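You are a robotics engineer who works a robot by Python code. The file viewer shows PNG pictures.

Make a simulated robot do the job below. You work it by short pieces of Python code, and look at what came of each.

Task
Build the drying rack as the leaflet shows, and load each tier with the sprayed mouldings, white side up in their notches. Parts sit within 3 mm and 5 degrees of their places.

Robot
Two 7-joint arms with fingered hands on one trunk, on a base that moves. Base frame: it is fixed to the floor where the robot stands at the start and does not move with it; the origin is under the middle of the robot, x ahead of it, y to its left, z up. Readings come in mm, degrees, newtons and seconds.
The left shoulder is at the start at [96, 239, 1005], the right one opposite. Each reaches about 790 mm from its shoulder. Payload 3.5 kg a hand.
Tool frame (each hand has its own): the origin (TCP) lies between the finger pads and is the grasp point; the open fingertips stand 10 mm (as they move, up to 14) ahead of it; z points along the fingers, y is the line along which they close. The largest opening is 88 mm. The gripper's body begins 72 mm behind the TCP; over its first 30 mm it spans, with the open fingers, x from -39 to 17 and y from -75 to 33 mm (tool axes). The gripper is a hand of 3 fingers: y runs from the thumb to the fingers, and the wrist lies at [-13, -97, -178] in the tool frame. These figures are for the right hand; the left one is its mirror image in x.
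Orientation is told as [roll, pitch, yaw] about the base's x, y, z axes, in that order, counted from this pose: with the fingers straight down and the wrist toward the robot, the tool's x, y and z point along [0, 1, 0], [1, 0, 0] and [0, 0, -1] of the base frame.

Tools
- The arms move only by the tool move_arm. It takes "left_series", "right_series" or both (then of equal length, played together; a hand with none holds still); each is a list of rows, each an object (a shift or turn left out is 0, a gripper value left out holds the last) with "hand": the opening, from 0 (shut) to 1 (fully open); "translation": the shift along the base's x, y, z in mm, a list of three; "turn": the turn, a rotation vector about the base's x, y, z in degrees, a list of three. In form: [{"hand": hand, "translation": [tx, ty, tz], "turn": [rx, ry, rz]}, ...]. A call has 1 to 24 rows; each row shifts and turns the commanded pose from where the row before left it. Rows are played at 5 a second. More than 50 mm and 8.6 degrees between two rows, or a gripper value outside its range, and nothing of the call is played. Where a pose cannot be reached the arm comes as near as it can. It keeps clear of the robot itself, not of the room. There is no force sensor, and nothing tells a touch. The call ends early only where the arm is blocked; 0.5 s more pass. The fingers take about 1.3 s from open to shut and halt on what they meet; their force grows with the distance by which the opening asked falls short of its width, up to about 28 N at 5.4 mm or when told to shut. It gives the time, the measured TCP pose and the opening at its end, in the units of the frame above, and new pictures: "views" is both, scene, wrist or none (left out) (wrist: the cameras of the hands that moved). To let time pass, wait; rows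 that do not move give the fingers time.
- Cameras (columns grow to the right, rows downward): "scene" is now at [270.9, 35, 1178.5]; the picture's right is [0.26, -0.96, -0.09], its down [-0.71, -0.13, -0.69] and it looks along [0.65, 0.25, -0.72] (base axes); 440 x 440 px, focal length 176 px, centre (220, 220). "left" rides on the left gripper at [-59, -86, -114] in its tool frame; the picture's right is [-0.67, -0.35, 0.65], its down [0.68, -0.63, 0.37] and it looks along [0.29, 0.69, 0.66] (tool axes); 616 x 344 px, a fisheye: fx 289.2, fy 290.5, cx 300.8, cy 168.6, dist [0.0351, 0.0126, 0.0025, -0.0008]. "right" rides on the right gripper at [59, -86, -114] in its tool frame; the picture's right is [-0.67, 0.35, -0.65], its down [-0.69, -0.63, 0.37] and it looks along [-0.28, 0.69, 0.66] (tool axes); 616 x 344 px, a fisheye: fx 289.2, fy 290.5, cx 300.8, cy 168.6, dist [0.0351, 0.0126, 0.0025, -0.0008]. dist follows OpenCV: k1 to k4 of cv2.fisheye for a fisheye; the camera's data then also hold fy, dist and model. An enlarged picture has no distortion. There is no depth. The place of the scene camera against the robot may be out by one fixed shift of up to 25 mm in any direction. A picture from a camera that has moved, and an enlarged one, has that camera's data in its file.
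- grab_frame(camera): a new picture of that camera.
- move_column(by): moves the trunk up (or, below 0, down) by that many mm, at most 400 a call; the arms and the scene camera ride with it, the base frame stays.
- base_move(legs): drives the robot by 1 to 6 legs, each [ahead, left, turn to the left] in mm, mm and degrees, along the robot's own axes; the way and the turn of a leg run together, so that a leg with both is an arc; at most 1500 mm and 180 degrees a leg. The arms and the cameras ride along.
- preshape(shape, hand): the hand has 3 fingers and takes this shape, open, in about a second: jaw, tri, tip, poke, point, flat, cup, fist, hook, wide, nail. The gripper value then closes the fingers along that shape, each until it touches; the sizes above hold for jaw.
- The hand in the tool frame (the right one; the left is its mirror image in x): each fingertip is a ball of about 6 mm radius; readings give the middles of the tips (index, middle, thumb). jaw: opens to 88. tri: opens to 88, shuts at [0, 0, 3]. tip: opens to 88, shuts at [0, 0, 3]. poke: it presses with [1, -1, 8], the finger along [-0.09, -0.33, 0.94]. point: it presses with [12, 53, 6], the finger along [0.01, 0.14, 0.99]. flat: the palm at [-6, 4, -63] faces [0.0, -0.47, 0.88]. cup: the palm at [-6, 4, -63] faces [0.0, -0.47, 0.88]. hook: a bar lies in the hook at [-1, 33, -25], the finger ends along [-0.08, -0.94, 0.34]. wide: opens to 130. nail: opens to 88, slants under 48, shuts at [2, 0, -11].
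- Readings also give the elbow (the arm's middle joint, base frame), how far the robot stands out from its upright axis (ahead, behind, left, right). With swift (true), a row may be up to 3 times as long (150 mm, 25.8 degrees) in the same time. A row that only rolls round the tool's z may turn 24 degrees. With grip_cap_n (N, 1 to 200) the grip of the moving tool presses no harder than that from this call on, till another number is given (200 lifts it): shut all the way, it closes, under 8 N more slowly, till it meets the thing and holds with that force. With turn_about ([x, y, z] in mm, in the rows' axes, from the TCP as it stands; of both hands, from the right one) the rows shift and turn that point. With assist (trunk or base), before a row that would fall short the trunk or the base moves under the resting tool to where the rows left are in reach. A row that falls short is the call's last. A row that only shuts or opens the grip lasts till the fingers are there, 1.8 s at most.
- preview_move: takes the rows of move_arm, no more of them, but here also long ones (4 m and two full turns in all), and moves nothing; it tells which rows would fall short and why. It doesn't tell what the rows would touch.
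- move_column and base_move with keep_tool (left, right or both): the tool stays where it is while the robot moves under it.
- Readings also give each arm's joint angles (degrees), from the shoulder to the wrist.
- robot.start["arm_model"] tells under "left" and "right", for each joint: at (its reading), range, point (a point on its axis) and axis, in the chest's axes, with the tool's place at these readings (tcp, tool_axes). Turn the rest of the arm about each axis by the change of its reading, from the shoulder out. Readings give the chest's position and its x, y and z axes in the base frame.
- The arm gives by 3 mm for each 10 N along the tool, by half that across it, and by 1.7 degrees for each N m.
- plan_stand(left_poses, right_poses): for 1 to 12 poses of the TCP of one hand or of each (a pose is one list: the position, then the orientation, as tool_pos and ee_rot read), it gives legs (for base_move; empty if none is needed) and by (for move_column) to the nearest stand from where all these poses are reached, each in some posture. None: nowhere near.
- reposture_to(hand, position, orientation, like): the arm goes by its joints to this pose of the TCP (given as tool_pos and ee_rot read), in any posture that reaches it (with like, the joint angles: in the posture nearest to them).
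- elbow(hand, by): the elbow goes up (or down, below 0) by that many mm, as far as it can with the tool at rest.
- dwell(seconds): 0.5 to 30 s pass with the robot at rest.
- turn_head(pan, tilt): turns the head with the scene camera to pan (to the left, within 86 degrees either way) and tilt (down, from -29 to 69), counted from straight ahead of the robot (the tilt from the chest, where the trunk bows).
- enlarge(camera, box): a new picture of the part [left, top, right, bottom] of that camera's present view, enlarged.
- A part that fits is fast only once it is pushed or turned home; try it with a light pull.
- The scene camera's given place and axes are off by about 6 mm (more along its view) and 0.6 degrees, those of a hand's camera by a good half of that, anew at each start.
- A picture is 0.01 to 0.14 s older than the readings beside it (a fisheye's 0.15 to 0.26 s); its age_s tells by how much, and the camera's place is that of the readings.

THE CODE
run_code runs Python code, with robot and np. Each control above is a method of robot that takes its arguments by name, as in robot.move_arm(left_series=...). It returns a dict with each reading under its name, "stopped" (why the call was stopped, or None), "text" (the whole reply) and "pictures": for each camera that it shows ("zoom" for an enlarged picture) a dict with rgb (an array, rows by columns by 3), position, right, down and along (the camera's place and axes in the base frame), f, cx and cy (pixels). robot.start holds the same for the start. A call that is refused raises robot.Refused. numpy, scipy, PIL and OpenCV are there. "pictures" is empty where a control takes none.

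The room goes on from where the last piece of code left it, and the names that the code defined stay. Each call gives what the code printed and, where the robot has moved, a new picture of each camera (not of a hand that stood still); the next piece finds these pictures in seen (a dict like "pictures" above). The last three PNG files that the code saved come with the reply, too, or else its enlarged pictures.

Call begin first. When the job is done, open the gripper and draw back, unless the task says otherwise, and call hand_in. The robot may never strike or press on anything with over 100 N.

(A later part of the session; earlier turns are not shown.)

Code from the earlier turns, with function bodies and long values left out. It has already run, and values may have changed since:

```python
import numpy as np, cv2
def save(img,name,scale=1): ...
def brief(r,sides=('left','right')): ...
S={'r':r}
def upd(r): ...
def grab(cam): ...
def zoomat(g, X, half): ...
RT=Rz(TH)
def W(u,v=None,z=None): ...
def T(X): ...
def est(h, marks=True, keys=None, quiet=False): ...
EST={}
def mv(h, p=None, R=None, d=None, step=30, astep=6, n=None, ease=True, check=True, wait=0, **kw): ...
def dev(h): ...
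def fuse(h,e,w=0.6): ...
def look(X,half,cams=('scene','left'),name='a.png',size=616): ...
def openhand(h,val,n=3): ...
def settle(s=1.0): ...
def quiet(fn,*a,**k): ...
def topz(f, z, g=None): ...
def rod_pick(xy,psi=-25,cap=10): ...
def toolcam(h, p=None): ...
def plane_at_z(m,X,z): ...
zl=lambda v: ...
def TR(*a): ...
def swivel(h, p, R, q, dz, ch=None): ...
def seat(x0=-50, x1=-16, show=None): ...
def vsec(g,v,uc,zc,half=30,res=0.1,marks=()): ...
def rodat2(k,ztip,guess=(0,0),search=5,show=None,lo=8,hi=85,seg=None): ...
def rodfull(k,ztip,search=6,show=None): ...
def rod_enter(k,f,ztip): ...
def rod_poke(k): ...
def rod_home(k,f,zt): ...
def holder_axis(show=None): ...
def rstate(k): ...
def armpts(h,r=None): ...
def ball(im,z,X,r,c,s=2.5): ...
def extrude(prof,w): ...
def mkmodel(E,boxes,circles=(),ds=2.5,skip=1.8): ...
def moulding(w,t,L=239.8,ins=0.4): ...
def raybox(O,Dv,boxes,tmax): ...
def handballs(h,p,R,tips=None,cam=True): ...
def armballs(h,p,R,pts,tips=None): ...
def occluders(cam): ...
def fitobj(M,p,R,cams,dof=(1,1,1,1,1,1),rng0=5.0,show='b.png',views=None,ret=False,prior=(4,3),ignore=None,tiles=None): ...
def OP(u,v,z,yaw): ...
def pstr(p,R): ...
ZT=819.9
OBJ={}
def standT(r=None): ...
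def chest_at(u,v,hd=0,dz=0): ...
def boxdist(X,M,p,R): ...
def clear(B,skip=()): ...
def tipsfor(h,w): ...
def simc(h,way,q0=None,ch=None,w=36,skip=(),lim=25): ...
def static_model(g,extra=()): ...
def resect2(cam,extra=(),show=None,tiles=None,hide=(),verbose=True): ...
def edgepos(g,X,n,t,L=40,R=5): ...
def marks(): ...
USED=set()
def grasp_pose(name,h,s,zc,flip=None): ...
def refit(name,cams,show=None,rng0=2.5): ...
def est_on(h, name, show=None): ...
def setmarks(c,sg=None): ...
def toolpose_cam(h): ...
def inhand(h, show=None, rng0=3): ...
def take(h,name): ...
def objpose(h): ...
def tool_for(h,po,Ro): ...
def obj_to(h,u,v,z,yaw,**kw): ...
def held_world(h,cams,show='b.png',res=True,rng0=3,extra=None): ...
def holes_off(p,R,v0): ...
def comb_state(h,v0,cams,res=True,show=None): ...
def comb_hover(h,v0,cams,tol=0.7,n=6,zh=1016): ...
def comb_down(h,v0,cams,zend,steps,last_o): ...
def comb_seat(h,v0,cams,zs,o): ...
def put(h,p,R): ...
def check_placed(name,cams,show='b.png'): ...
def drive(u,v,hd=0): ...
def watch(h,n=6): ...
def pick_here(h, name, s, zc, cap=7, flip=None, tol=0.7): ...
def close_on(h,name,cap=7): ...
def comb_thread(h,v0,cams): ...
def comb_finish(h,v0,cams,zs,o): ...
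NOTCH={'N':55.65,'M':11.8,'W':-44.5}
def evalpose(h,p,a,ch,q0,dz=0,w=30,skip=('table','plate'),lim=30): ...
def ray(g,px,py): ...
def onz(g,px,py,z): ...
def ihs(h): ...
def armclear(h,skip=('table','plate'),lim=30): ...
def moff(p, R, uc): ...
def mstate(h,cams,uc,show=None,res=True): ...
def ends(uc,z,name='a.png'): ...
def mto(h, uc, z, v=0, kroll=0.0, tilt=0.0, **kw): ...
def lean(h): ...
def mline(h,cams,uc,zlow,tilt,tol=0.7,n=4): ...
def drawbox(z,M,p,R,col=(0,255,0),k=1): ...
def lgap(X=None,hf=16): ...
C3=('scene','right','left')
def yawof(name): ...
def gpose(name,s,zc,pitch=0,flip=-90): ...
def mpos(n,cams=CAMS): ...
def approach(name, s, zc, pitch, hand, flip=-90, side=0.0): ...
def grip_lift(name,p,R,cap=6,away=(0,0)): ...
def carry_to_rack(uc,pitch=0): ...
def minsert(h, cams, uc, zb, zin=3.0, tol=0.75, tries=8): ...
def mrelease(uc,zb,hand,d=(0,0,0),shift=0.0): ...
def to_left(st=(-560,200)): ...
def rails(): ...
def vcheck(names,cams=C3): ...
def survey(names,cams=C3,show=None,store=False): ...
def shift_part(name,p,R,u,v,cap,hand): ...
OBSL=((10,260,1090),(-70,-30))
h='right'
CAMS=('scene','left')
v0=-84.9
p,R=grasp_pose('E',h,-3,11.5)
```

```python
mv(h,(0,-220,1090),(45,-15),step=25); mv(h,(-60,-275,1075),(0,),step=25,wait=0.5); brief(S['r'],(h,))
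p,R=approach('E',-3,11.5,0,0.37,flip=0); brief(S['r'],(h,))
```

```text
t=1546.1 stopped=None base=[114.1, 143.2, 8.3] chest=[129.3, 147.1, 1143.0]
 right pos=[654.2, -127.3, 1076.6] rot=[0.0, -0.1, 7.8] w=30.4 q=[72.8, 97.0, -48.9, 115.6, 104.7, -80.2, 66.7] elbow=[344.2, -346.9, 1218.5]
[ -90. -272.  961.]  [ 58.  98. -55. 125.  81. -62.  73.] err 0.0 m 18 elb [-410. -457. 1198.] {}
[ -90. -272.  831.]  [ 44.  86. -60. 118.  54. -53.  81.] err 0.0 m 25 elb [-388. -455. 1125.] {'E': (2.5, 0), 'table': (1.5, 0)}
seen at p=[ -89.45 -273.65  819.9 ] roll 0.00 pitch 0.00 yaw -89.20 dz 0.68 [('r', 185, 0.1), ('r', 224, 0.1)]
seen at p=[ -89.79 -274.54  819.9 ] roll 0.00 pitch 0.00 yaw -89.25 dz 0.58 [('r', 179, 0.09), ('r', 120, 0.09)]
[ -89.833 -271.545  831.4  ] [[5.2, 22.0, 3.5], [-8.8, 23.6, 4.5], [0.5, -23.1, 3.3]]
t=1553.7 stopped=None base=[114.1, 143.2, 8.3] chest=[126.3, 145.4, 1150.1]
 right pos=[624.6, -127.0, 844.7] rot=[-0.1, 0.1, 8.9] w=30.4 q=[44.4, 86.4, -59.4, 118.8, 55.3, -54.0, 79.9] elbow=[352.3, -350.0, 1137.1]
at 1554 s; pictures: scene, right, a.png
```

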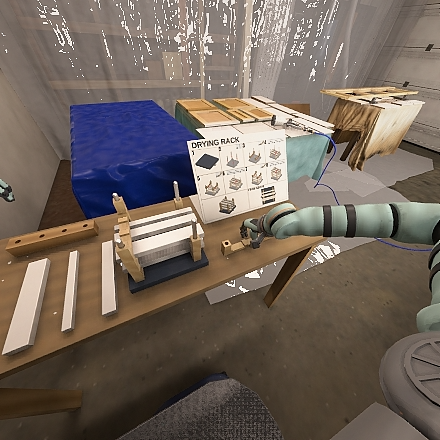

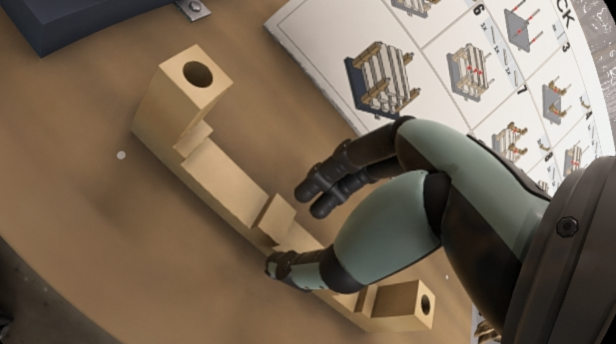

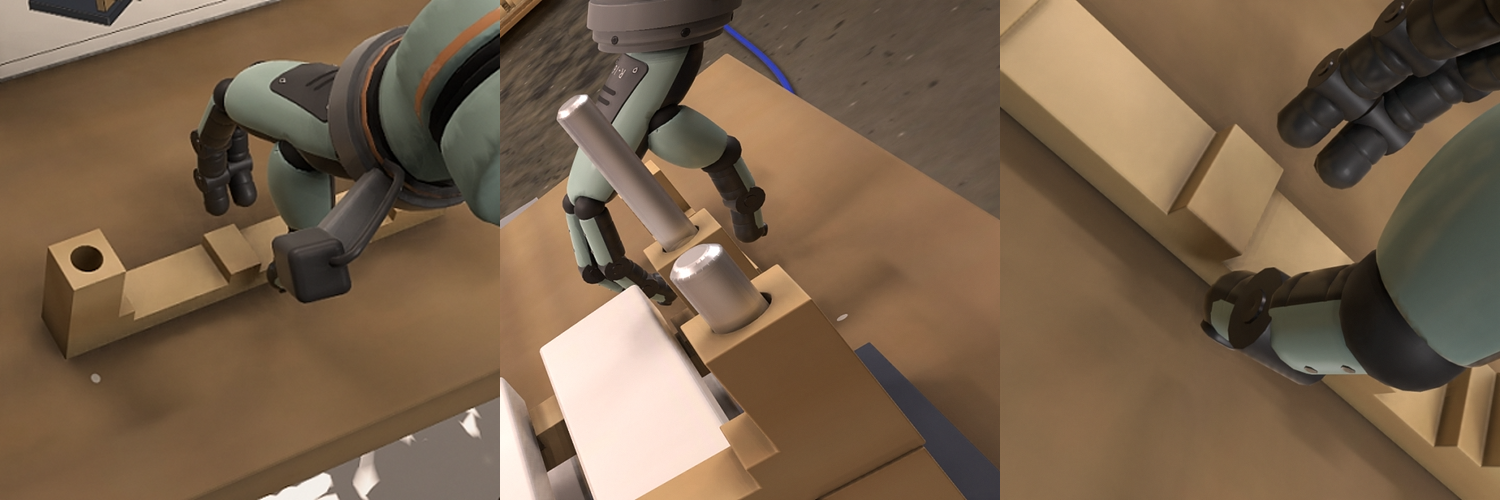

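```python
grip_lift('E',p,R,6,(0,0))
mv(h,(-70,-275,1075),step=15,wait=0.5); print(ihs(h))
mv(h,(-30,-200,1075),(45,),step=15,astep=4); obj_to(h,0,v0,1050,0,step=12,astep=4,wait=0.5); print(ihs(h))
upd(robot.turn_head(pan=-15,tilt=35))
obj_to(h,0,v0,1026,0,step=6,astep=1.5,wait=0.6); print(ihs(h))
o,e=comb_state(h,v0,CAMS,res='v',show='b.png'); brief(S['r'],(h,))
```

```text
(array([ 0.2, -0.6, -2.2]), array([-0.1 ,  0.1 ,  0.16]))
closed 18.6 [[4.1, 13.5, 3.0], [-8.2, 15.6, 2.5], [-0.2, -18.1, 3.4]]
((array([ 1.03, -1.53, -1.16]), array([-0.05,  0.04,  1.01])), [('r', 182, 0.14), ('r', 98, 0.11)])
t=1559.4 p [-2.15 -1.59 10.53] rpy(world) [ -0.71  -0.73 -89.8 ] [('r', 187, 0.12), ('r', 107, 0.12)] tips [[4.9, 14.4, 3.7], [-8.2, 15.6, 2.5], [-0.2, -18.1, 3.4]]
t=1562.0 p [-2.21 -1.76 10.52] rpy(world) [ -1.03  -0.99 -89.36] [('r', 183, 0.09), ('r', 97, 0.12)] tips [[4.9, 14.4, 3.7], [-8.2, 15.6, 2.5], [-0.2, -18.1, 3.4]]
t=1565.4 p [-2.29 -1.69 10.52] rpy(world) [ -1.04  -0.84 -89.17] [('r', 184, 0.12), ('r', 103, 0.09)] tips [[4.9, 14.4, 3.7], [-8.2, 15.6, 2.5], [-0.2, -18.1, 3.4]]
t=1572.2 p [-1.5  -1.83 10.7 ] rpy(world) [ 0.05  0.66 -1.24] [('r', 187, 0.14), ('r', 110, 0.07)] tips [[4.9, 14.4, 3.7], [-8.2, 15.6, 2.5], [1.9, -18.7, 2.7]]
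t=1575.2 p [-1.78 -1.78 10.69] rpy(world) [-0.02  0.01  0.88] [('r', 181, 0.14), ('r', 111, 0.09)] tips [[4.9, 14.4, 3.7], [-8.2, 15.6, 2.5], [-0.2, -17.2, 2.6]]
resect2 scene [-0.29  0.17  0.49 -0.    0.03 -0.02] [('s', 284, 0.15), ('s', 144, 0.17), ('s', 353, 0.15), ('s', 283, 0.16), ('s', 364, 0.12)]
resect2 left [-0.06  0.36 -0.08  0.07 -0.04 -0.  ] [('l', 435, 0.13), ('l', 348, 0.12), ('l', 480, 0.11), ('l', 283, 0.07), ('l', 354, 0.08)]
t=1575 front [  -1.37   -2.57 1025.97] back [  -1.39   -0.37 1025.14] rpy [-0.22  0.27  0.72] [0.08, 0.09, 0.14, 0.15]
t=1575.2 stopped=None base=[114.1, 143.2, 8.3] chest=[129.7, 147.1, 1144.1]
 right pos=[685.5, 69.3, 1036.4] rot=[0.4, -1.0, 98.8] w=17.4 q=[78.5, 52.5, -44.0, 76.6, 140.9, -101.8, -18.7] elbow=[494.1, -198.0, 1131.5]
at 1575 s; pictures: scene, right, b.png
```

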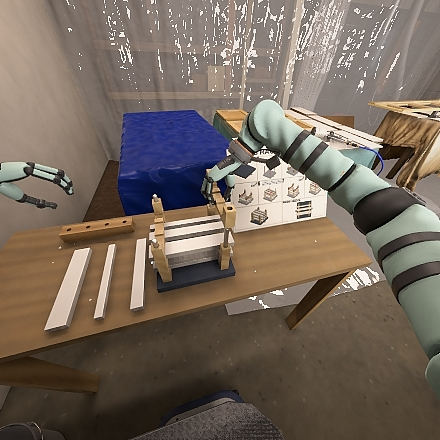

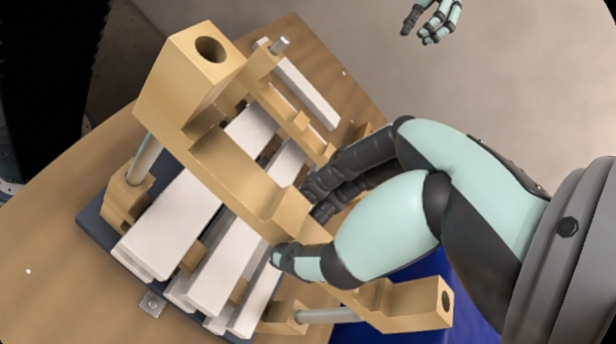

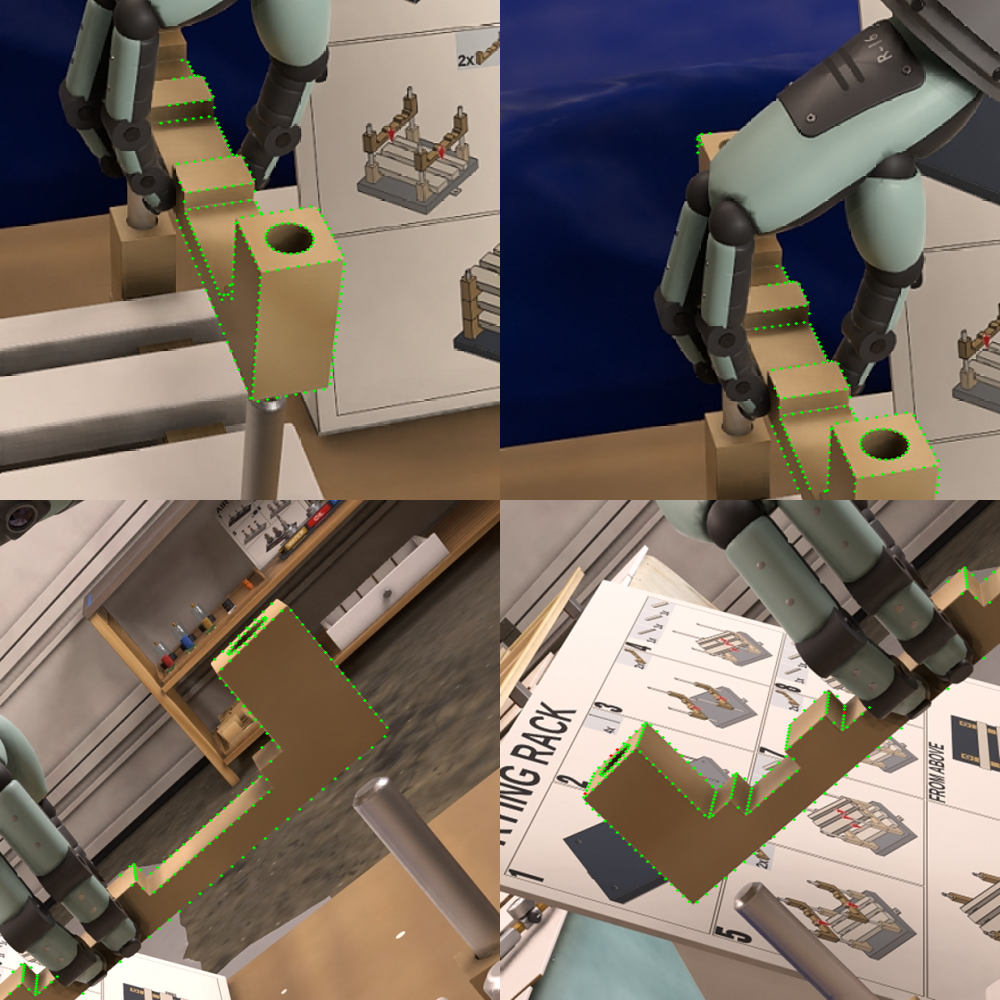

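```python
o=comb_thread(h,v0,CAMS); print(armclear(h))
name=comb_finish(h,v0,CAMS,943.9,o); settle(0.6)
p,R=check_placed(name,CAMS,show=None); OBJ[name]=(OBJ[name][0],p,R)
look((0,0,930),130,cams=CAMS,size=616)
```

```text
t=1576 front [   0.94   -0.22 1018.67] back [   0.94    0.37 1018.98] rpy [-0.33 -0.1   0.19] [0.09, 0.08, 0.09, 0.11]
t=1578 front [   0.36   -0.73 1015.14] back [   0.36   -0.03 1015.76] rpy [ 0.08 -0.2   0.23] [0.1, 0.13, 0.12, 0.14]
t=1579 front [  -0.23    0.48 1016.84] back [  -0.23   -0.3  1015.69] rpy [ 0.18  0.38 -0.25] [0.1, 0.13, 0.14, 0.14]
t=1580 front [   0.53    0.45 1013.66] back [   0.53   -0.42 1012.68] rpy [ 0.24  0.32 -0.28] [0.1, 0.1, 0.14, 0.13]
t=1582 front [  -0.49    0.2  1009.92] back [  -0.5     0.3  1008.52] rpy [0.14 0.46 0.03] [0.11, 0.11, 0.13, 0.16]
t=1583 front [  -0.42    0.06 1005.93] back [  -0.43   -0.41 1004.64] rpy [ 0.24  0.42 -0.15] [0.1, 0.11, 0.09, 0.14]
{}
t=1585 front [ -0.34   0.26 997.91] back [ -0.35   0.02 996.32] rpy [ 0.24  0.52 -0.08] [0.12, 0.14, 0.11, 0.17]
t=1587 front [  0.53  -0.84 982.71] back [  0.52  -0.6  981.4 ] rpy [0.12 0.43 0.08] [0.13, 0.15, 0.08, 0.17]
t=1588 front [  0.62  -0.68 957.02] back [  0.62  -0.35 957.18] rpy [ 0.15 -0.05  0.11] [0.13, 0.11, 0.15, 0.18]
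t=1590 front [  0.09   0.39 947.36] back [  0.08   0.49 945.74] rpy [0.43 0.53 0.03] [0.15, 0.12, 0.11, 0.17]
t=1592 front [  0.12   0.45 943.82] back [  0.12   0.96 944.2 ] rpy [-0.07 -0.12  0.17] [0.15, 0.13, 0.11, 0.18]
E p=[  0.19 -84.5  943.81] roll 0.06 pitch -0.05 yaw 0.07 [('s', 323, 0.12), ('s', 292, 0.11), ('l', 225, 0.11), ('l', 253, 0.15)]
at 1596 s; pictures: scene, right, a.png
```

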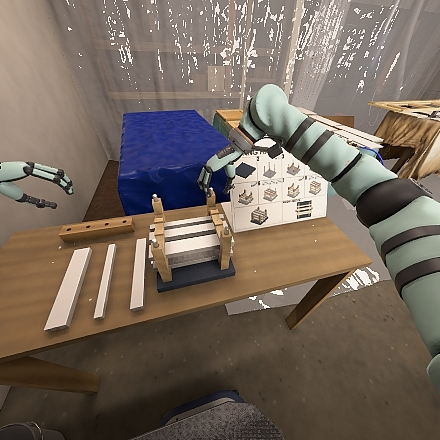

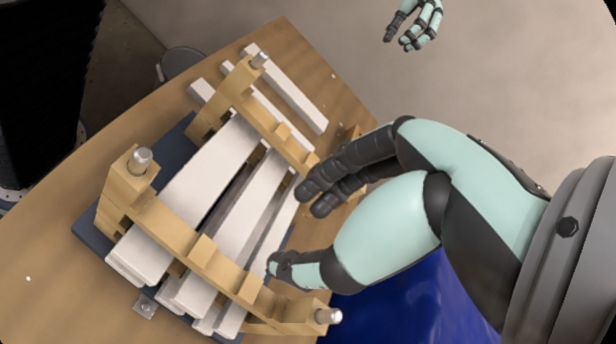

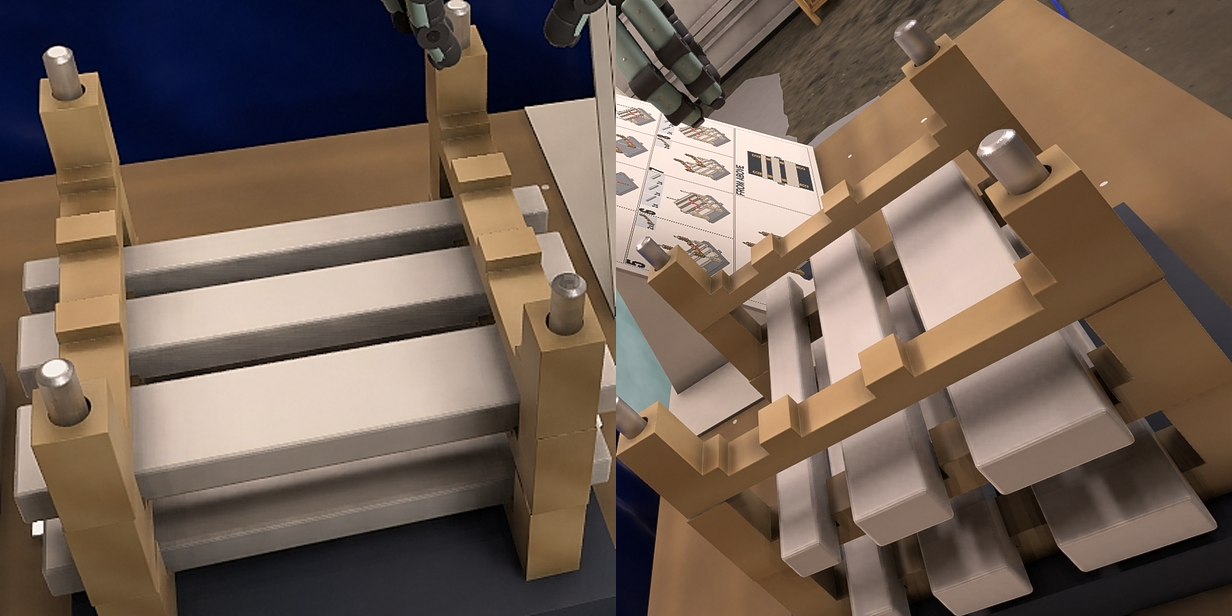

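```python
OBJ['E']=(OBJ['E'][0],)+OP(0.2,-84.5,943.85,0.05)
mv('right',d=[0,0,25],step=15); st=standT()
mv('right',(st[0]+623,st[1]-140,1090),(72,-28),step=20,wait=0.5); brief(S['r'],('right',))
h='left'; CAMS=('scene','right')
mv(h,(-10,260,1080),(-60,-5),step=25)
to_left()
p,R=approach('M1',-2,14,0,0.60)
```

```text
t=1599.5 stopped=None base=[114.1, 143.2, 8.3] chest=[129.8, 147.0, 1143.6]
 right pos=[752.7, 90.6, 1088.8] rot=[-0.1, -27.8, 80.1] w=29.6 q=[72.6, 50.0, -31.5, 69.7, 135.9, -77.9, -25.6] elbow=[491.7, -201.4, 1108.8]
stand [-560.5  203.2   -0.2]
[-32. 350. 964.]  [ 70.  55. -49.  87. 132. -87. -22.] err 0.0 m 32 elb [-248.  619. 1102.] {}
[-32. 350. 834.]  [ 58.  48. -50.  80. 120. -78. -36.] err 0.0 m 44 elb [-262.  604. 1032.] {'M1': (2.5, 11), 'table': (4.0, 0)}
seen at p=[-30.92 350.91 819.9 ] roll 0.00 pitch 0.00 yaw 0.74 dz -0.16 [('l', 113, 0.18), ('l', 90, 0.14)]
seen at p=[-30.98 349.97 819.9 ] roll 0.00 pitch 0.00 yaw 0.89 dz -0.84 [('l', 109, 0.12), ('l', 73, 0.05)]
[-32.982 349.943 833.9  ] [[-5.2, 32.2, 2.9], [9.0, 31.8, 3.4], [0.3, -32.6, 1.8]]
at 1614 s; pictures: scene, right, left, a.png
```

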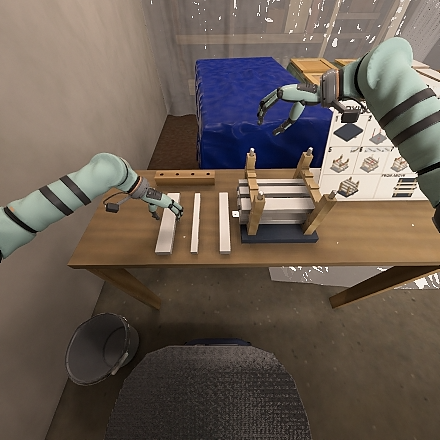

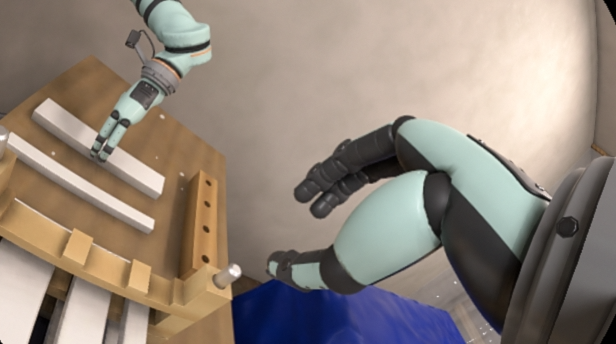

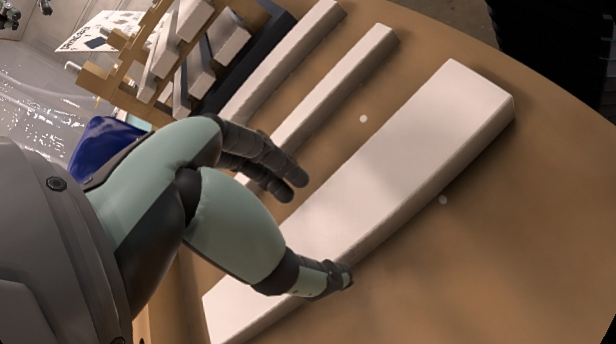

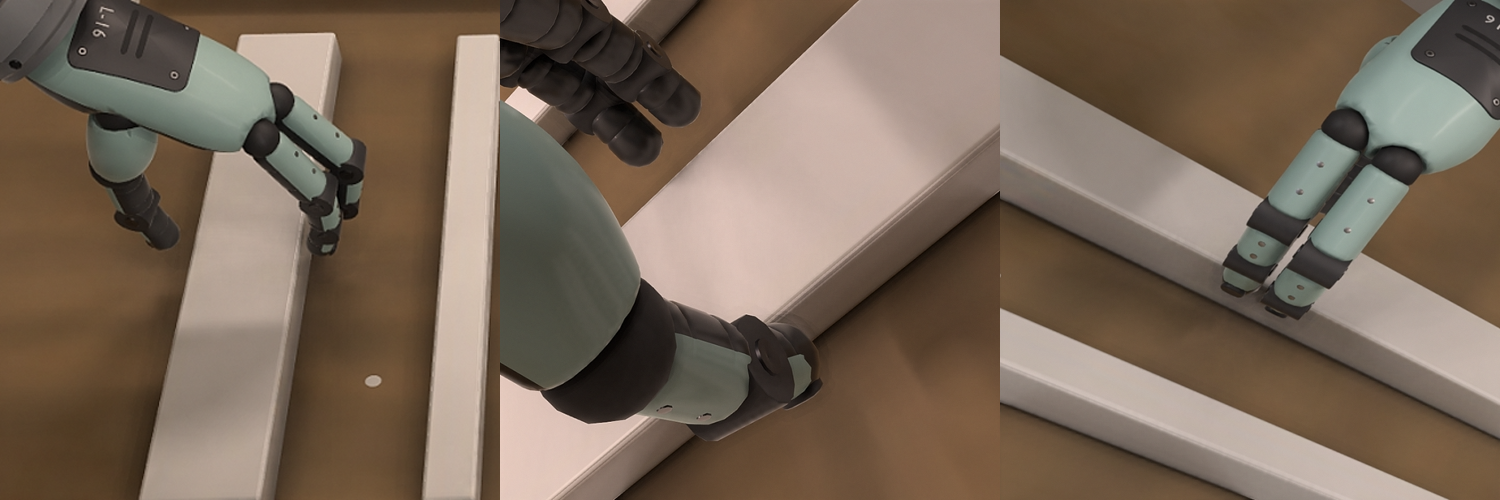

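```python
grip_lift('M1',p,R,7,(0,0))
zb=954.9; uc=NOTCH['W']-0.1; carry_to_rack(uc,0)
mstate(h,CAMS,uc,show='b.png',res='v')
p,R=EST[h]; simc(h,[(T(p)-[0,0,45],(R,)),(T(p)-[0,0,90],(R,))],w=42,skip=('table','plate'),lim=40)
```

```text
(array([ 0.9, -0.4, -0.8]), array([ 0.2 ,  0.1 , -0.18]))
closed 40.5 [[-5.0, 26.8, 3.4], [9.5, 27.4, 3.3], [-0.8, -27.0, 3.2]]
((array([ 0.95, -0.05, -0.61]), array([ 0.32,  0.02, -0.14])), [('l', 100, 0.06), ('l', 60, 0.03)])
t=1620.2 p [ 2.79 -0.07 13.64] rpy(world) [0.24 1.93 0.62] [('l', 100, 0.07), ('l', 72, 0.05)] tips [[-5.0, 26.8, 3.4], [9.5, 27.4, 3.3], [-0.8, -27.0, 3.2]]
t=1622.9 p [ 2.83 -0.25 13.58] rpy(world) [0.53 2.09 0.54] [('l', 98, 0.12), ('l', 63, 0.1)] tips [[-5.0, 26.8, 3.4], [9.5, 27.4, 3.3], [-0.8, -27.0, 3.2]]
t=1631.2 p [ 2.77 -0.08 13.71] rpy(world) [ 0.35  2.74 89.55] [('l', 100, 0.07), ('l', 57, 0.07)] tips [[-5.0, 26.8, 3.4], [9.5, 27.4, 3.3], [-0.8, -27.0, 3.2]]
stand [-555.  -135.4   -0.3]
t=1635.6 p [ 2.51  0.11 13.92] rpy(world) [ 0.13  2.34 89.47] [('l', 99, 0.09), ('l', 50, 0.07)] tips [[-5.0, 26.8, 3.4], [9.5, 27.4, 3.3], [-0.8, -27.0, 3.2]]
t=1637.3 p [ 2.65 -0.07 14.08] rpy(world) [ 1.43 -1.01 90.7 ] [('l', 98, 0.05), ('l', 54, 0.02)] tips [[-5.0, 25.9, 4.1], [7.5, 26.8, 3.5], [0.2, -26.9, 2.4]] [ 2.5 -0.   0.3]
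t=1637.3 stopped=None base=[145.0, -57.3, 7.7] chest=[164.0, -52.9, 1142.9]
 left pos=[632.6, 145.1, 1057.7] rot=[2.7, -0.1, 8.3] w=40.0 q=[102.7, 63.7, -75.0, 117.4, 99.3, -99.1, 109.0] elbow=[398.7, 391.3, 1238.6]
resect2 scene [ 1.15 -0.4   0.99 -0.13 -0.08 -0.02] [('s', 197, 0.14), ('s', 164, 0.14), ('s', 364, 0.18), ('s', 196, 0.13), ('s', 262, 0.12)]
resect2 right [ 0.72  1.   -0.14  0.   -0.01  0.1 ] [('r', 487, 0.13), ('r', 473, 0.16), ('r', 318, 0.13), ('r', 433, 0.18), ('r', 330, 0.16)]
t=1637 du(L,R) [-0.63  1.58] z [1047.43 1044.13] v -0.21 roll 1.1 [('s', 79, 0.05), ('s', 92, 0.06), ('r', 104, 0.07), ('r', 97, 0.07)] {}
[ -45.   -3. 1014.]  [ 97.  62. -77. 119.  91. -96. 110.] err 0.0 m 25 elb [-235.  272. 1213.] {}
[-45.  -3. 969.]  [ 92.  61. -79. 119.  83. -93. 112.] err 0.0 m 25 elb [-230.  272. 1187.] {'M4': (38.5, 0), 'M3': (35.9, 0)}
at 1637 s; pictures: scene, right, left, b.png
```

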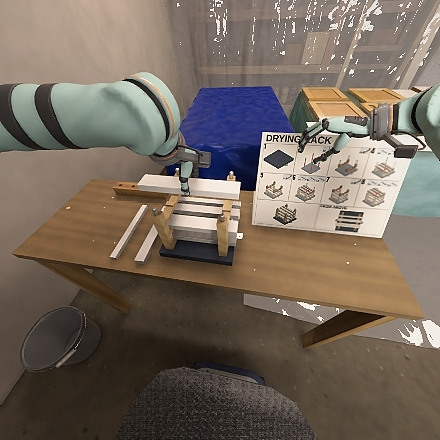

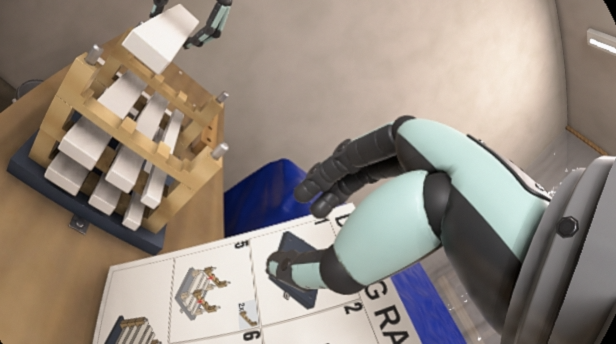

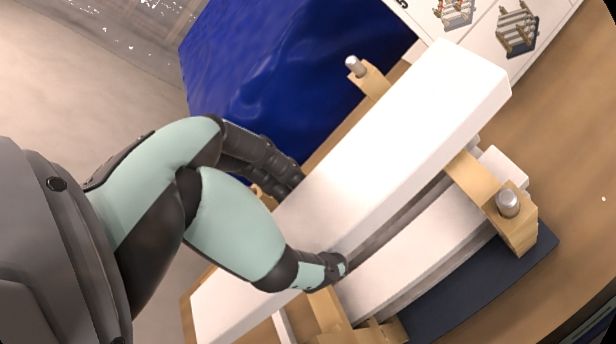

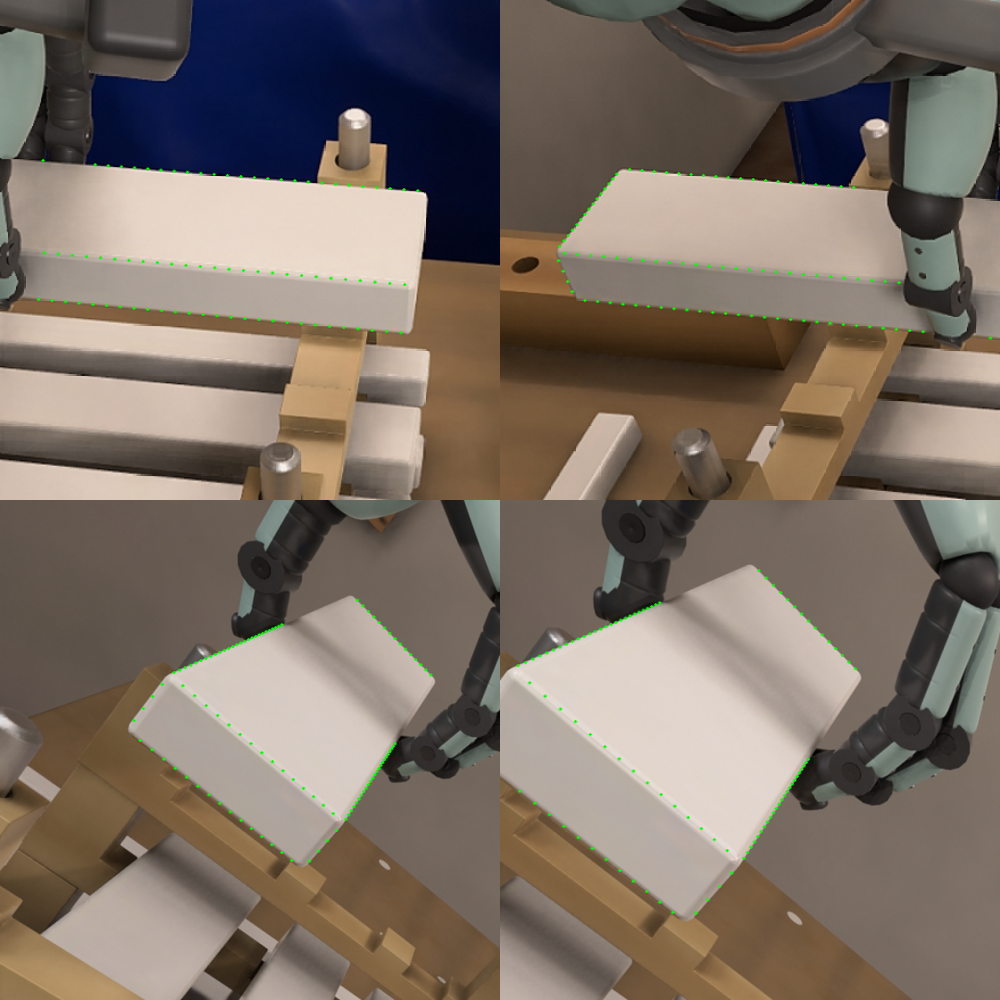

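```python
mto(h,uc+2,1005,step=10,astep=1.5,wait=0.6); mstate(h,CAMS,uc)
mto(h,uc,zb+22,step=8,astep=1.5,wait=0.6); mstate(h,C3,uc)
ok=minsert(h,C3,uc,zb,zin=3.0); print(ok,lean(h),dev(h))
save(np.hstack([lgap((uc-22,84,zb+7),20),cv2.resize(zoomat(grab('right'),W(uc,-90,zb+7),35)['rgb'],(500,500)),cv2.resize(zoomat(grab('right'),W(uc,80,zb+10),40)['rgb'],(500,500))]),'a.png')
```

```text
t=1640 du(L,R) [0.59 1.  ] z [1004.41 1004.16] v 0.03 roll 1.3 [('s', 68, 0.1), ('s', 82, 0.12), ('r', 138, 0.11), ('r', 118, 0.12)] {}
t=1641 du(L,R) [1.23 0.26] z [978.15 977.96] v 1.29 roll 1.6 [('s', 64, 0.05), ('s', 71, 0.1), ('r', 147, 0.17), ('r', 119, 0.15), ('l', 100, 0.12), ('l', 60, 0.06)] {}
t=1643 du(L,R) [-0.44 -0.67] z [961.78 965.85] v -0.29 roll 1.0 [('s', 54, 0.08), ('s', 55, 0.27), ('r', 116, 0.08), ('r', 85, 0.07), ('l', 88, 0.1), ('l', 52, 0.07)] {}
t=1644 du(L,R) [0.13 0.35] z [956.41 958.68] v -0.18 roll 0.9 [('s', 55, 0.08), ('s', 49, 0.14), ('r', 127, 0.13), ('r', 101, 0.14), ('l', 85, 0.1), ('l', 44, 0.05)] {}
True [ 1.2 -0.  -0.3] (array([ 1. ,  1.9, -1. ]), array([ 0.1 , -0.06, -0.22]))
at 1644 s; pictures: scene, left, a.png
```

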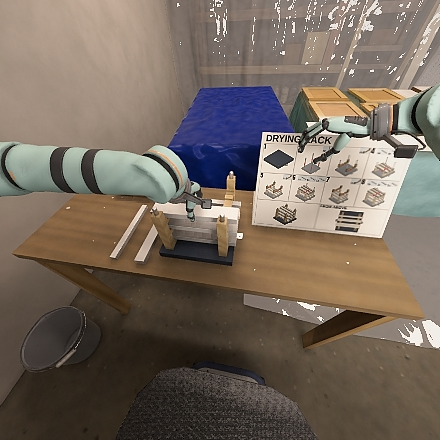

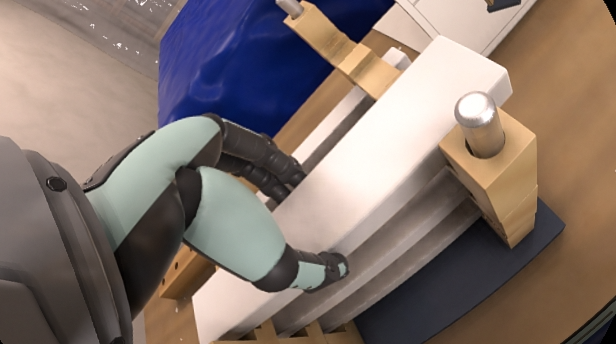

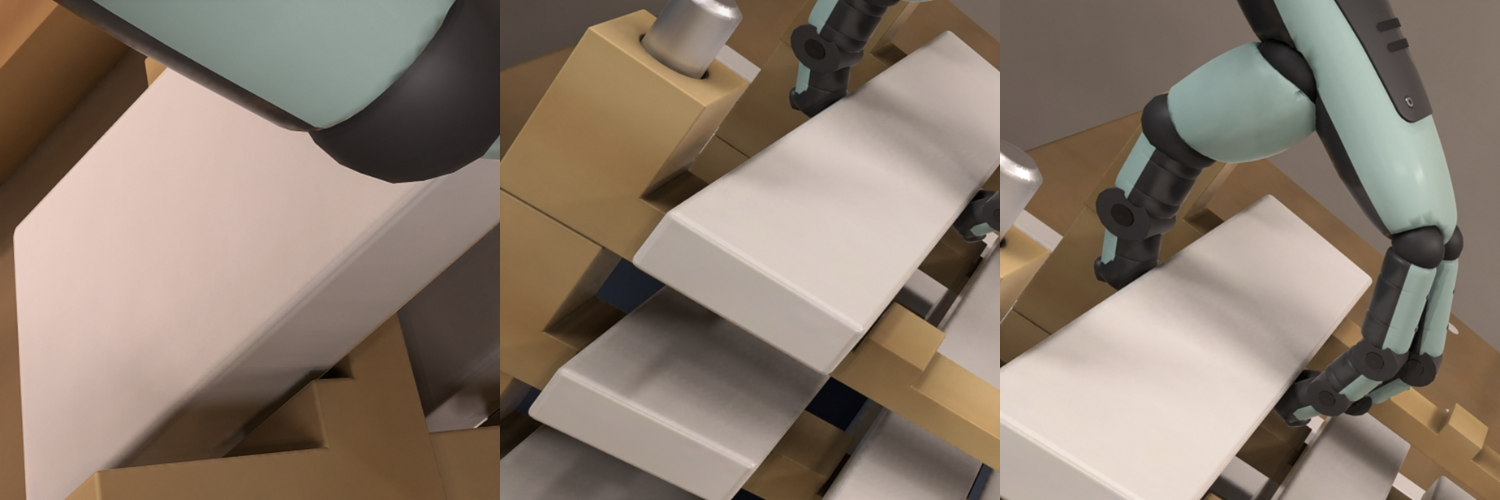

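```python
mv(h,d=[-0.4,0,-2.6],n=2,ease=False,wait=0.5); du,z,v=mstate(h,C3,uc)
name=mrelease(uc,zb,0.57,d=(0,-v if abs(v)>0.6 else 0,0))
survey(('E','F',name),show=name)
```

```text
t=1645 du(L,R) [-0.52 -0.81] z [956.06 955.74] v -0.46 roll 0.7 [('s', 54, 0.25), ('s', 48, 0.23), ('r', 123, 0.1), ('r', 87, 0.07), ('l', 82, 0.11), ('l', 38, 0.04)] {}
[[-5.5, 31.1, 3.0], [8.5, 29.9, 2.5], [-0.6, -31.6, 2.0]] (array([0.1, 0.5, 0.8]), array([ 0.1 , -0.06, -0.22]))
E p=[  0.21 -84.46 943.91] roll -0.02 pitch -0.00 yaw 0.07 [('s', 143, 0.14), ('s', 159, 0.17), ('r', 131, 0.1), ('r', 203, 0.2), ('l', 78, 0.06), ('l', 132, 0.12)]
F p=[ -0.56  84.49 943.82] roll 0.16 pitch -0.02 yaw -0.06 [('s', 260, 0.16), ('s', 284, 0.12), ('r', 166, 0.15), ('r', 225, 0.14), ('l', 77, 0.09)]
M1 p=[-44.99  -0.58 956.05] roll -0.22 pitch -0.04 yaw 89.86 [('s', 81, 0.3), ('s', 102, 0.26), ('r', 160, 0.15), ('r', 127, 0.1), ('l', 40, 0.09)]
at 1653 s; pictures: scene, left, b.png
```

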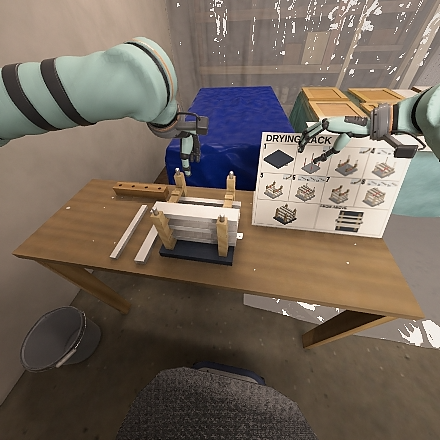

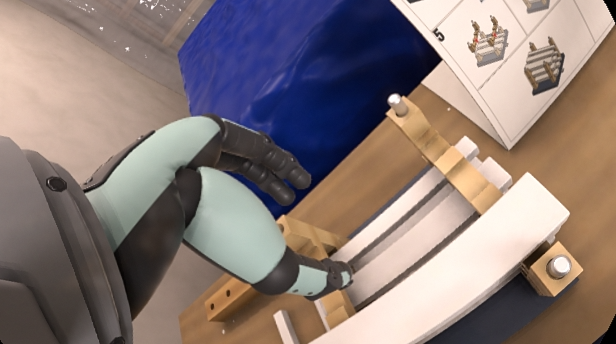

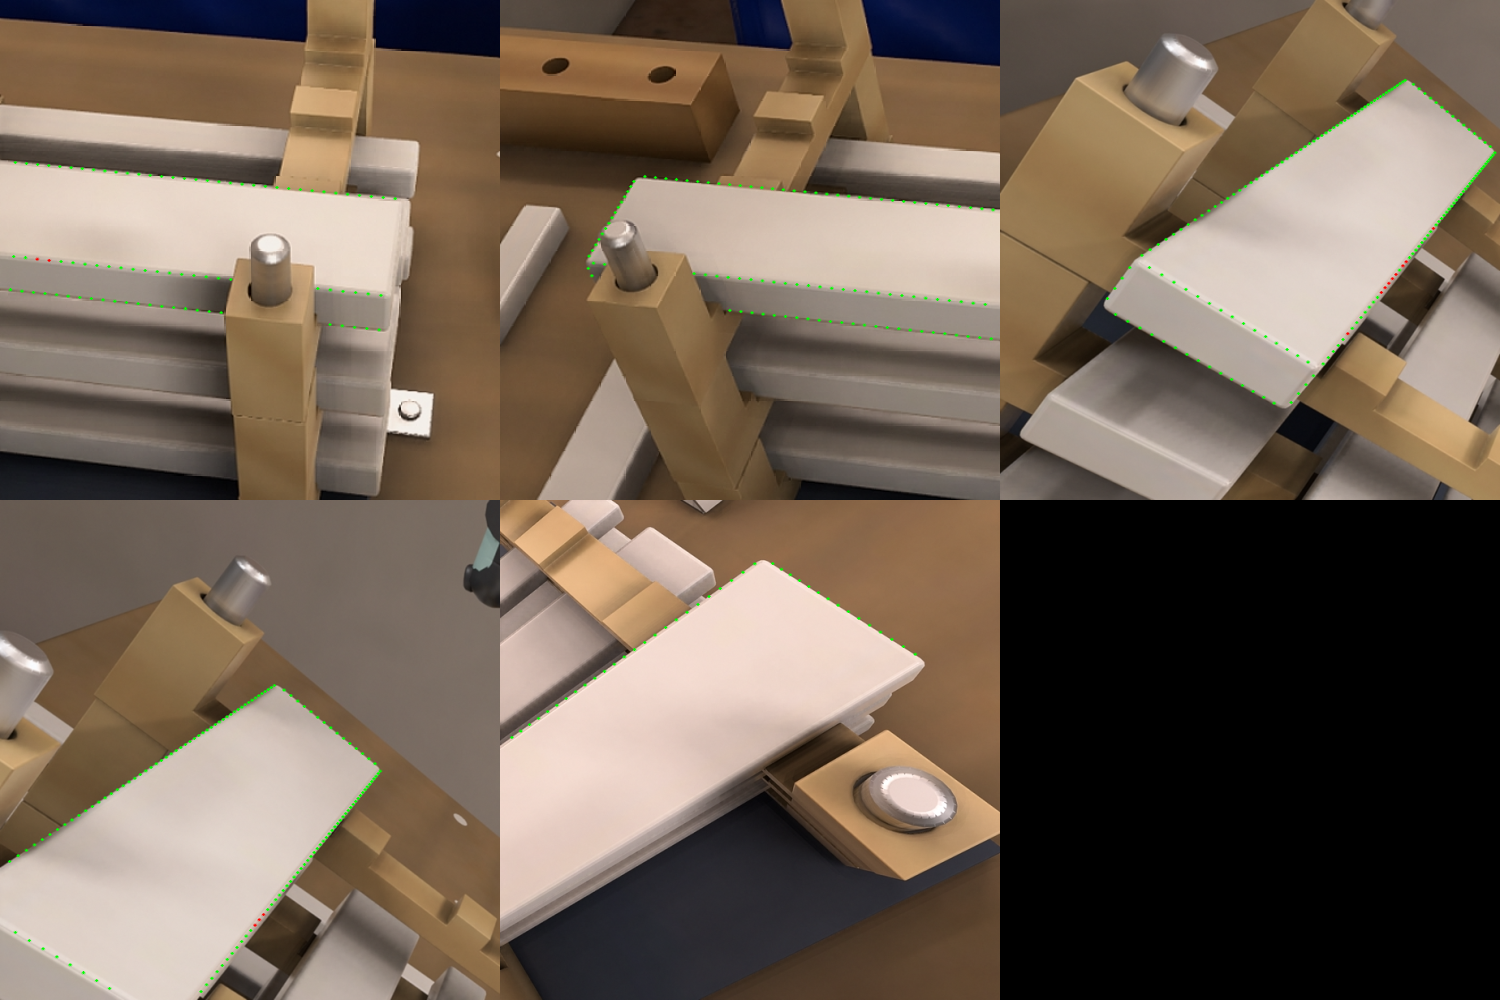

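```python
OBJ['M1']=(OBJ['M1'][0],)+OP(-44.9,-0.5,955.3,89.9)
to_left((-580,130))
mv(h,(-105,220,1050),(-90,),step=25,wait=0.6); fuse(h,est(h,marks=False,quiet=True),0.6); pick_here(h,'M7',-78,14,flip=-90)
upd(robot.move_arm(left_series=[{'hand':0.43}]*2,grip_cap_n=200))
p,R=gpose('M7',-78,13,0); print(p)
simc(h,[(p+[0,20,130],(R,)),(p+[0,0,60],(R,)),(p,(R,))],w=37,lim=40,skip=('table',))
mv(h,p+[0,25,130],R,step=25); mv(h,p+[0,8,45],R,step=15,wait=0.7); fuse(h,est(h,marks=False,quiet=True),0.5); pick_here(h,'M7',-78,14,flip=-90)
p,R=gpose('M7',-78,13,0); mv(h,p+[0,0,16],R,step=6,wait=0.6); print(p,armclear(h,skip=('table',),lim=40))
look(p+[0,-15,15],60,cams=('scene','left'),size=616)
```

```text
stand [-580.9  128.3    0.2]
seen at p=[-29.34 166.47 819.9 ] roll 0.00 pitch 0.00 yaw -0.02 dz -0.91 [('l', 94, 0.11), ('l', 74, 0.07)]
[-107.339  166.495  832.9  ]
[-107.  186.  963.]  [ 74.  51. -54. 101. 122. -79.  -8.] err 0.0 m 42 elb [-253.  520. 1099.] {'M1': (36.0, 16)}
[-107.  166.  893.]  [ 68.  44. -57.  97. 112. -73. -12.] err 0.0 m 46 elb [-254.  502. 1056.] {'M1': (24.0, 21), 'F': (32.0, 19), 'D': (26.1, 16), 'M3': (21.6, 16), 'FL': (32.8, 16), 'B': (33.5, 15), 'M6': (35.3, 11)}
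[-107.  166.  833.]  [ 62.  41. -58.  93. 106. -69. -18.] err 0.0 m 50 elb [-265.  494. 1022.] {'FL': (32.8, 16), 'B': (26.9, 16), 'M6': (20.3, 16), 'D': (26.1, 16), 'M3': (21.6, 16), 'F': (33.5, 19), 'M1': (24.6, 21), 'plate': (12.5, 15), 'M7': (1.9, 22)}
seen at p=[-29.07 166.57 819.9 ] roll 0.00 pitch 0.00 yaw -0.06 dz -0.51 [('l', 63, 0.06), ('l', 68, 0.06)]
[-107.066  166.652  832.9  ] {'FL': (32.7, 16), 'plate': (18.5, 12), 'M7': (4.9, 22), 'B': (26.8, 16), 'M6': (20.0, 16), 'D': (29.9, 18), 'M3': (24.0, 20)}
at 1669 s; pictures: scene, right, left, a.png
```

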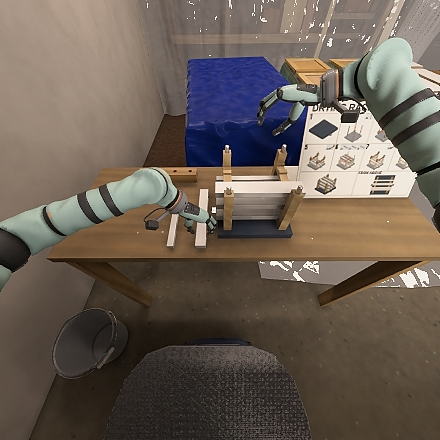

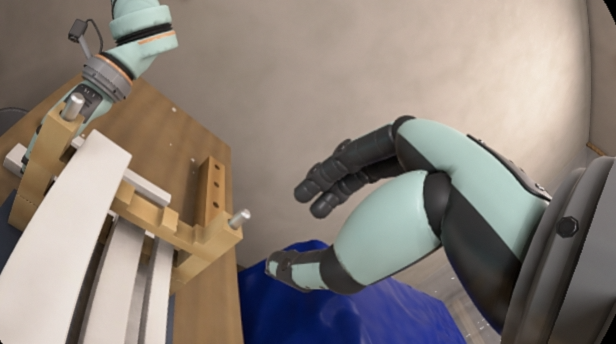

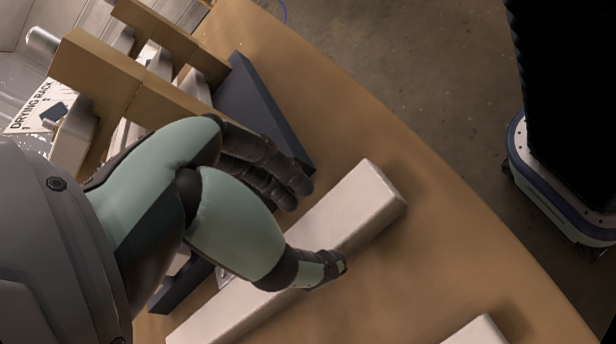

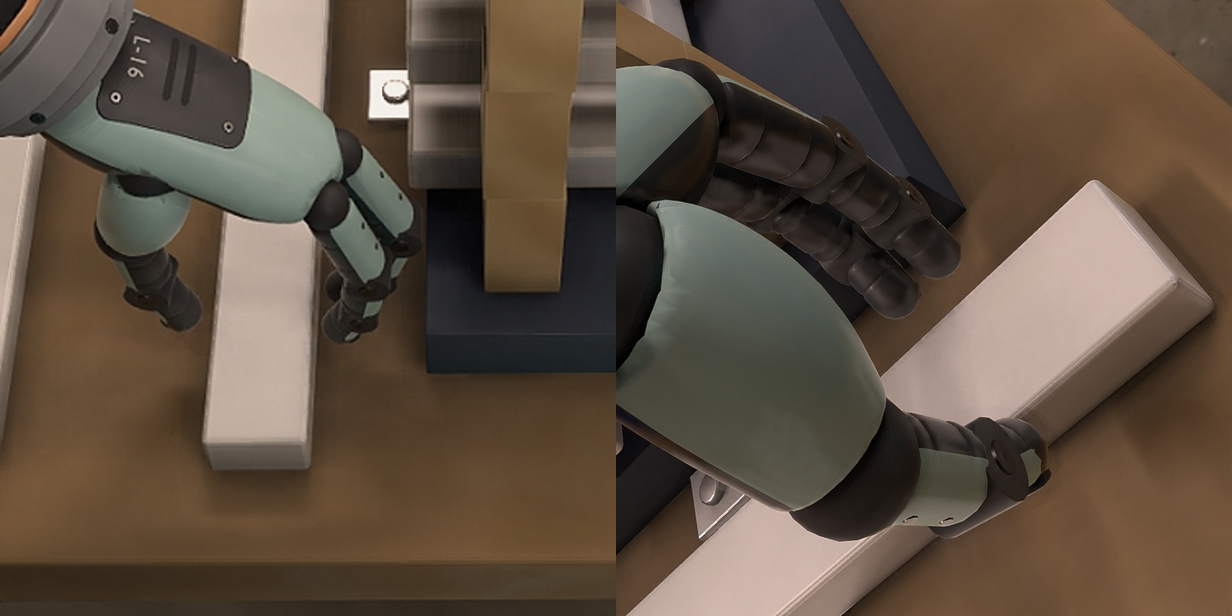

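```python
mv(h,p+[0,1,0.5],R,step=4,wait=0.6); print(dev(h))
r=upd(robot.move_arm(left_series=[{'hand':0.0}],grip_cap_n=11)); settle(0.6); print(S['r']['left_fingertips']); take(h,'M7')
mv(h,d=[0,10,0.2],step=2.5,ease=False,wait=0.5); print(ihs(h))
mv(h,d=[0,22,0],step=2.5,ease=False,wait=0.5); print(ihs(h))
po,Ro=objpose(h); y=np.degrees(np.arctan2(*(RT.T@Ro[:,0])[[1,0]])); q=T(po); print(q,y)
upd(robot.move_arm(left_series=[{'hand':0.45}],grip_cap_n=200)); settle(0.6); put(h,*OP(q[0],q[1],ZT,y)); USED.discard('M7')
mv(h,d=[0,0,22],step=6); mv(h,d=[0,20,70],step=20,wait=0.6)
resect2('scene',extra=rails()); p,R=refit('M7',('scene',),rng0=5,show='b.png'); print(pstr(p,R),S['fit'][0])
```

```text
(array([ 0.4, -0.7,  1. ]), array([ 0.  ,  0.  , -0.03]))
[[-6.2, 20.1, 3.4], [9.4, 19.9, 3.5], [0.5, -19.5, 2.4]]
t=1675.6 p [76.62  3.55 14.34] rpy(world) [-2.4  -0.22 -1.75] [('l', 95, 0.06), ('l', 87, 0.05)] tips [[-5.3, 18.6, 3.1], [9.4, 19.9, 3.5], [0.5, -19.5, 2.4]]
t=1678.2 p [76.5  -0.1  13.25] rpy(world) [0.83 0.02 0.06] [('l', 76, 0.05), ('l', 73, 0.02)] tips [[-4.1, 20.6, 3.2], [10.6, 18.8, 3.4], [0.5, -19.5, 2.4]]
[-30.564 199.666 820.346] 0.05532442754522563
resect2 scene [-0.21  0.22  0.65 -0.03  0.05 -0.02] [('s', 191, 0.15), ('s', 322, 0.12), ('s', 170, 0.13), ('s', 327, 0.11), ('s', 202, 0.08)]
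p=[-30.27 199.47 819.9 ] roll 0.00 pitch 0.00 yaw 0.02 [('s', 136, 0.09), ('s', 123, 0.09)]
at 1683 s; pictures: scene, left, b.png
```

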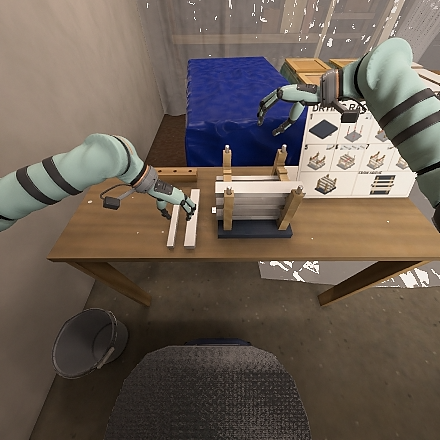

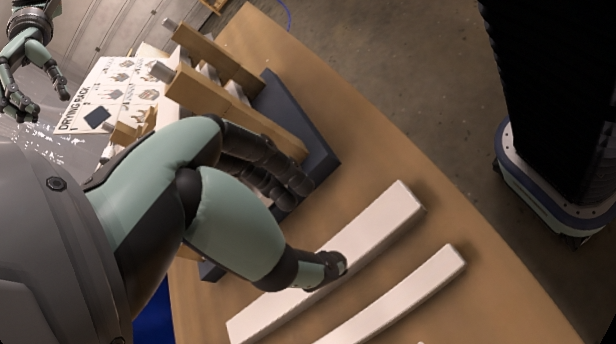

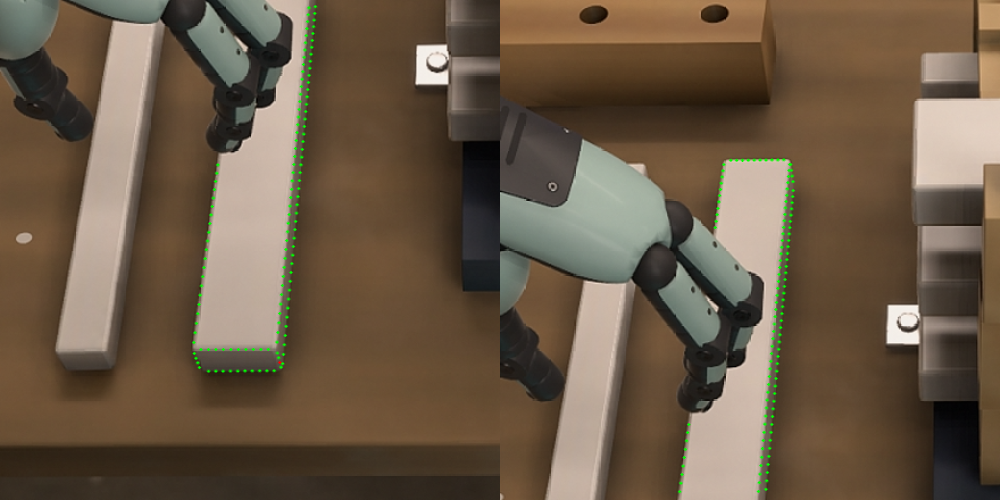

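```python
OBJ['M7']=(OBJ['M7'][0],p,R)
p,R=approach('M7',-1.5,14,1.5,0.44); print(armclear(h,skip=('table',),lim=45))
```

```text
[-32. 199. 964.]  [ 79.  44. -54.  79. 128. -86. -19.] err 0.0 m 36 elb [-231.  482. 1106.] {}
[-32. 199. 834.]  [ 67.  37. -56.  71. 117. -77. -32.] err 0.0 m 47 elb [-246.  467. 1035.] {'M7': (1.9, 0), 'table': (3.4, 0), 'M2': (16.0, 24)}
seen at p=[-30.43 199.83 819.9 ] roll 0.00 pitch 0.00 yaw 0.17 dz -0.31 [('l', 109, 0.19), ('l', 100, 0.14)]
seen at p=[-30.94 199.86 819.9 ] roll 0.00 pitch 0.00 yaw -0.08 dz -0.65 [('l', 107, 0.09), ('l', 79, 0.07)]
[-32.437 199.861 833.9  ] [[-4.7, 24.5, 3.0], [10.4, 25.1, 2.8], [0.1, -26.3, 1.7]]
{'M9': (37.0, 16), 'M6': (36.4, 5), 'M3': (43.4, 8), 'M2': (18.8, 22), 'M7': (4.2, 0)}
at 1690 s; pictures: scene, left, a.png
```

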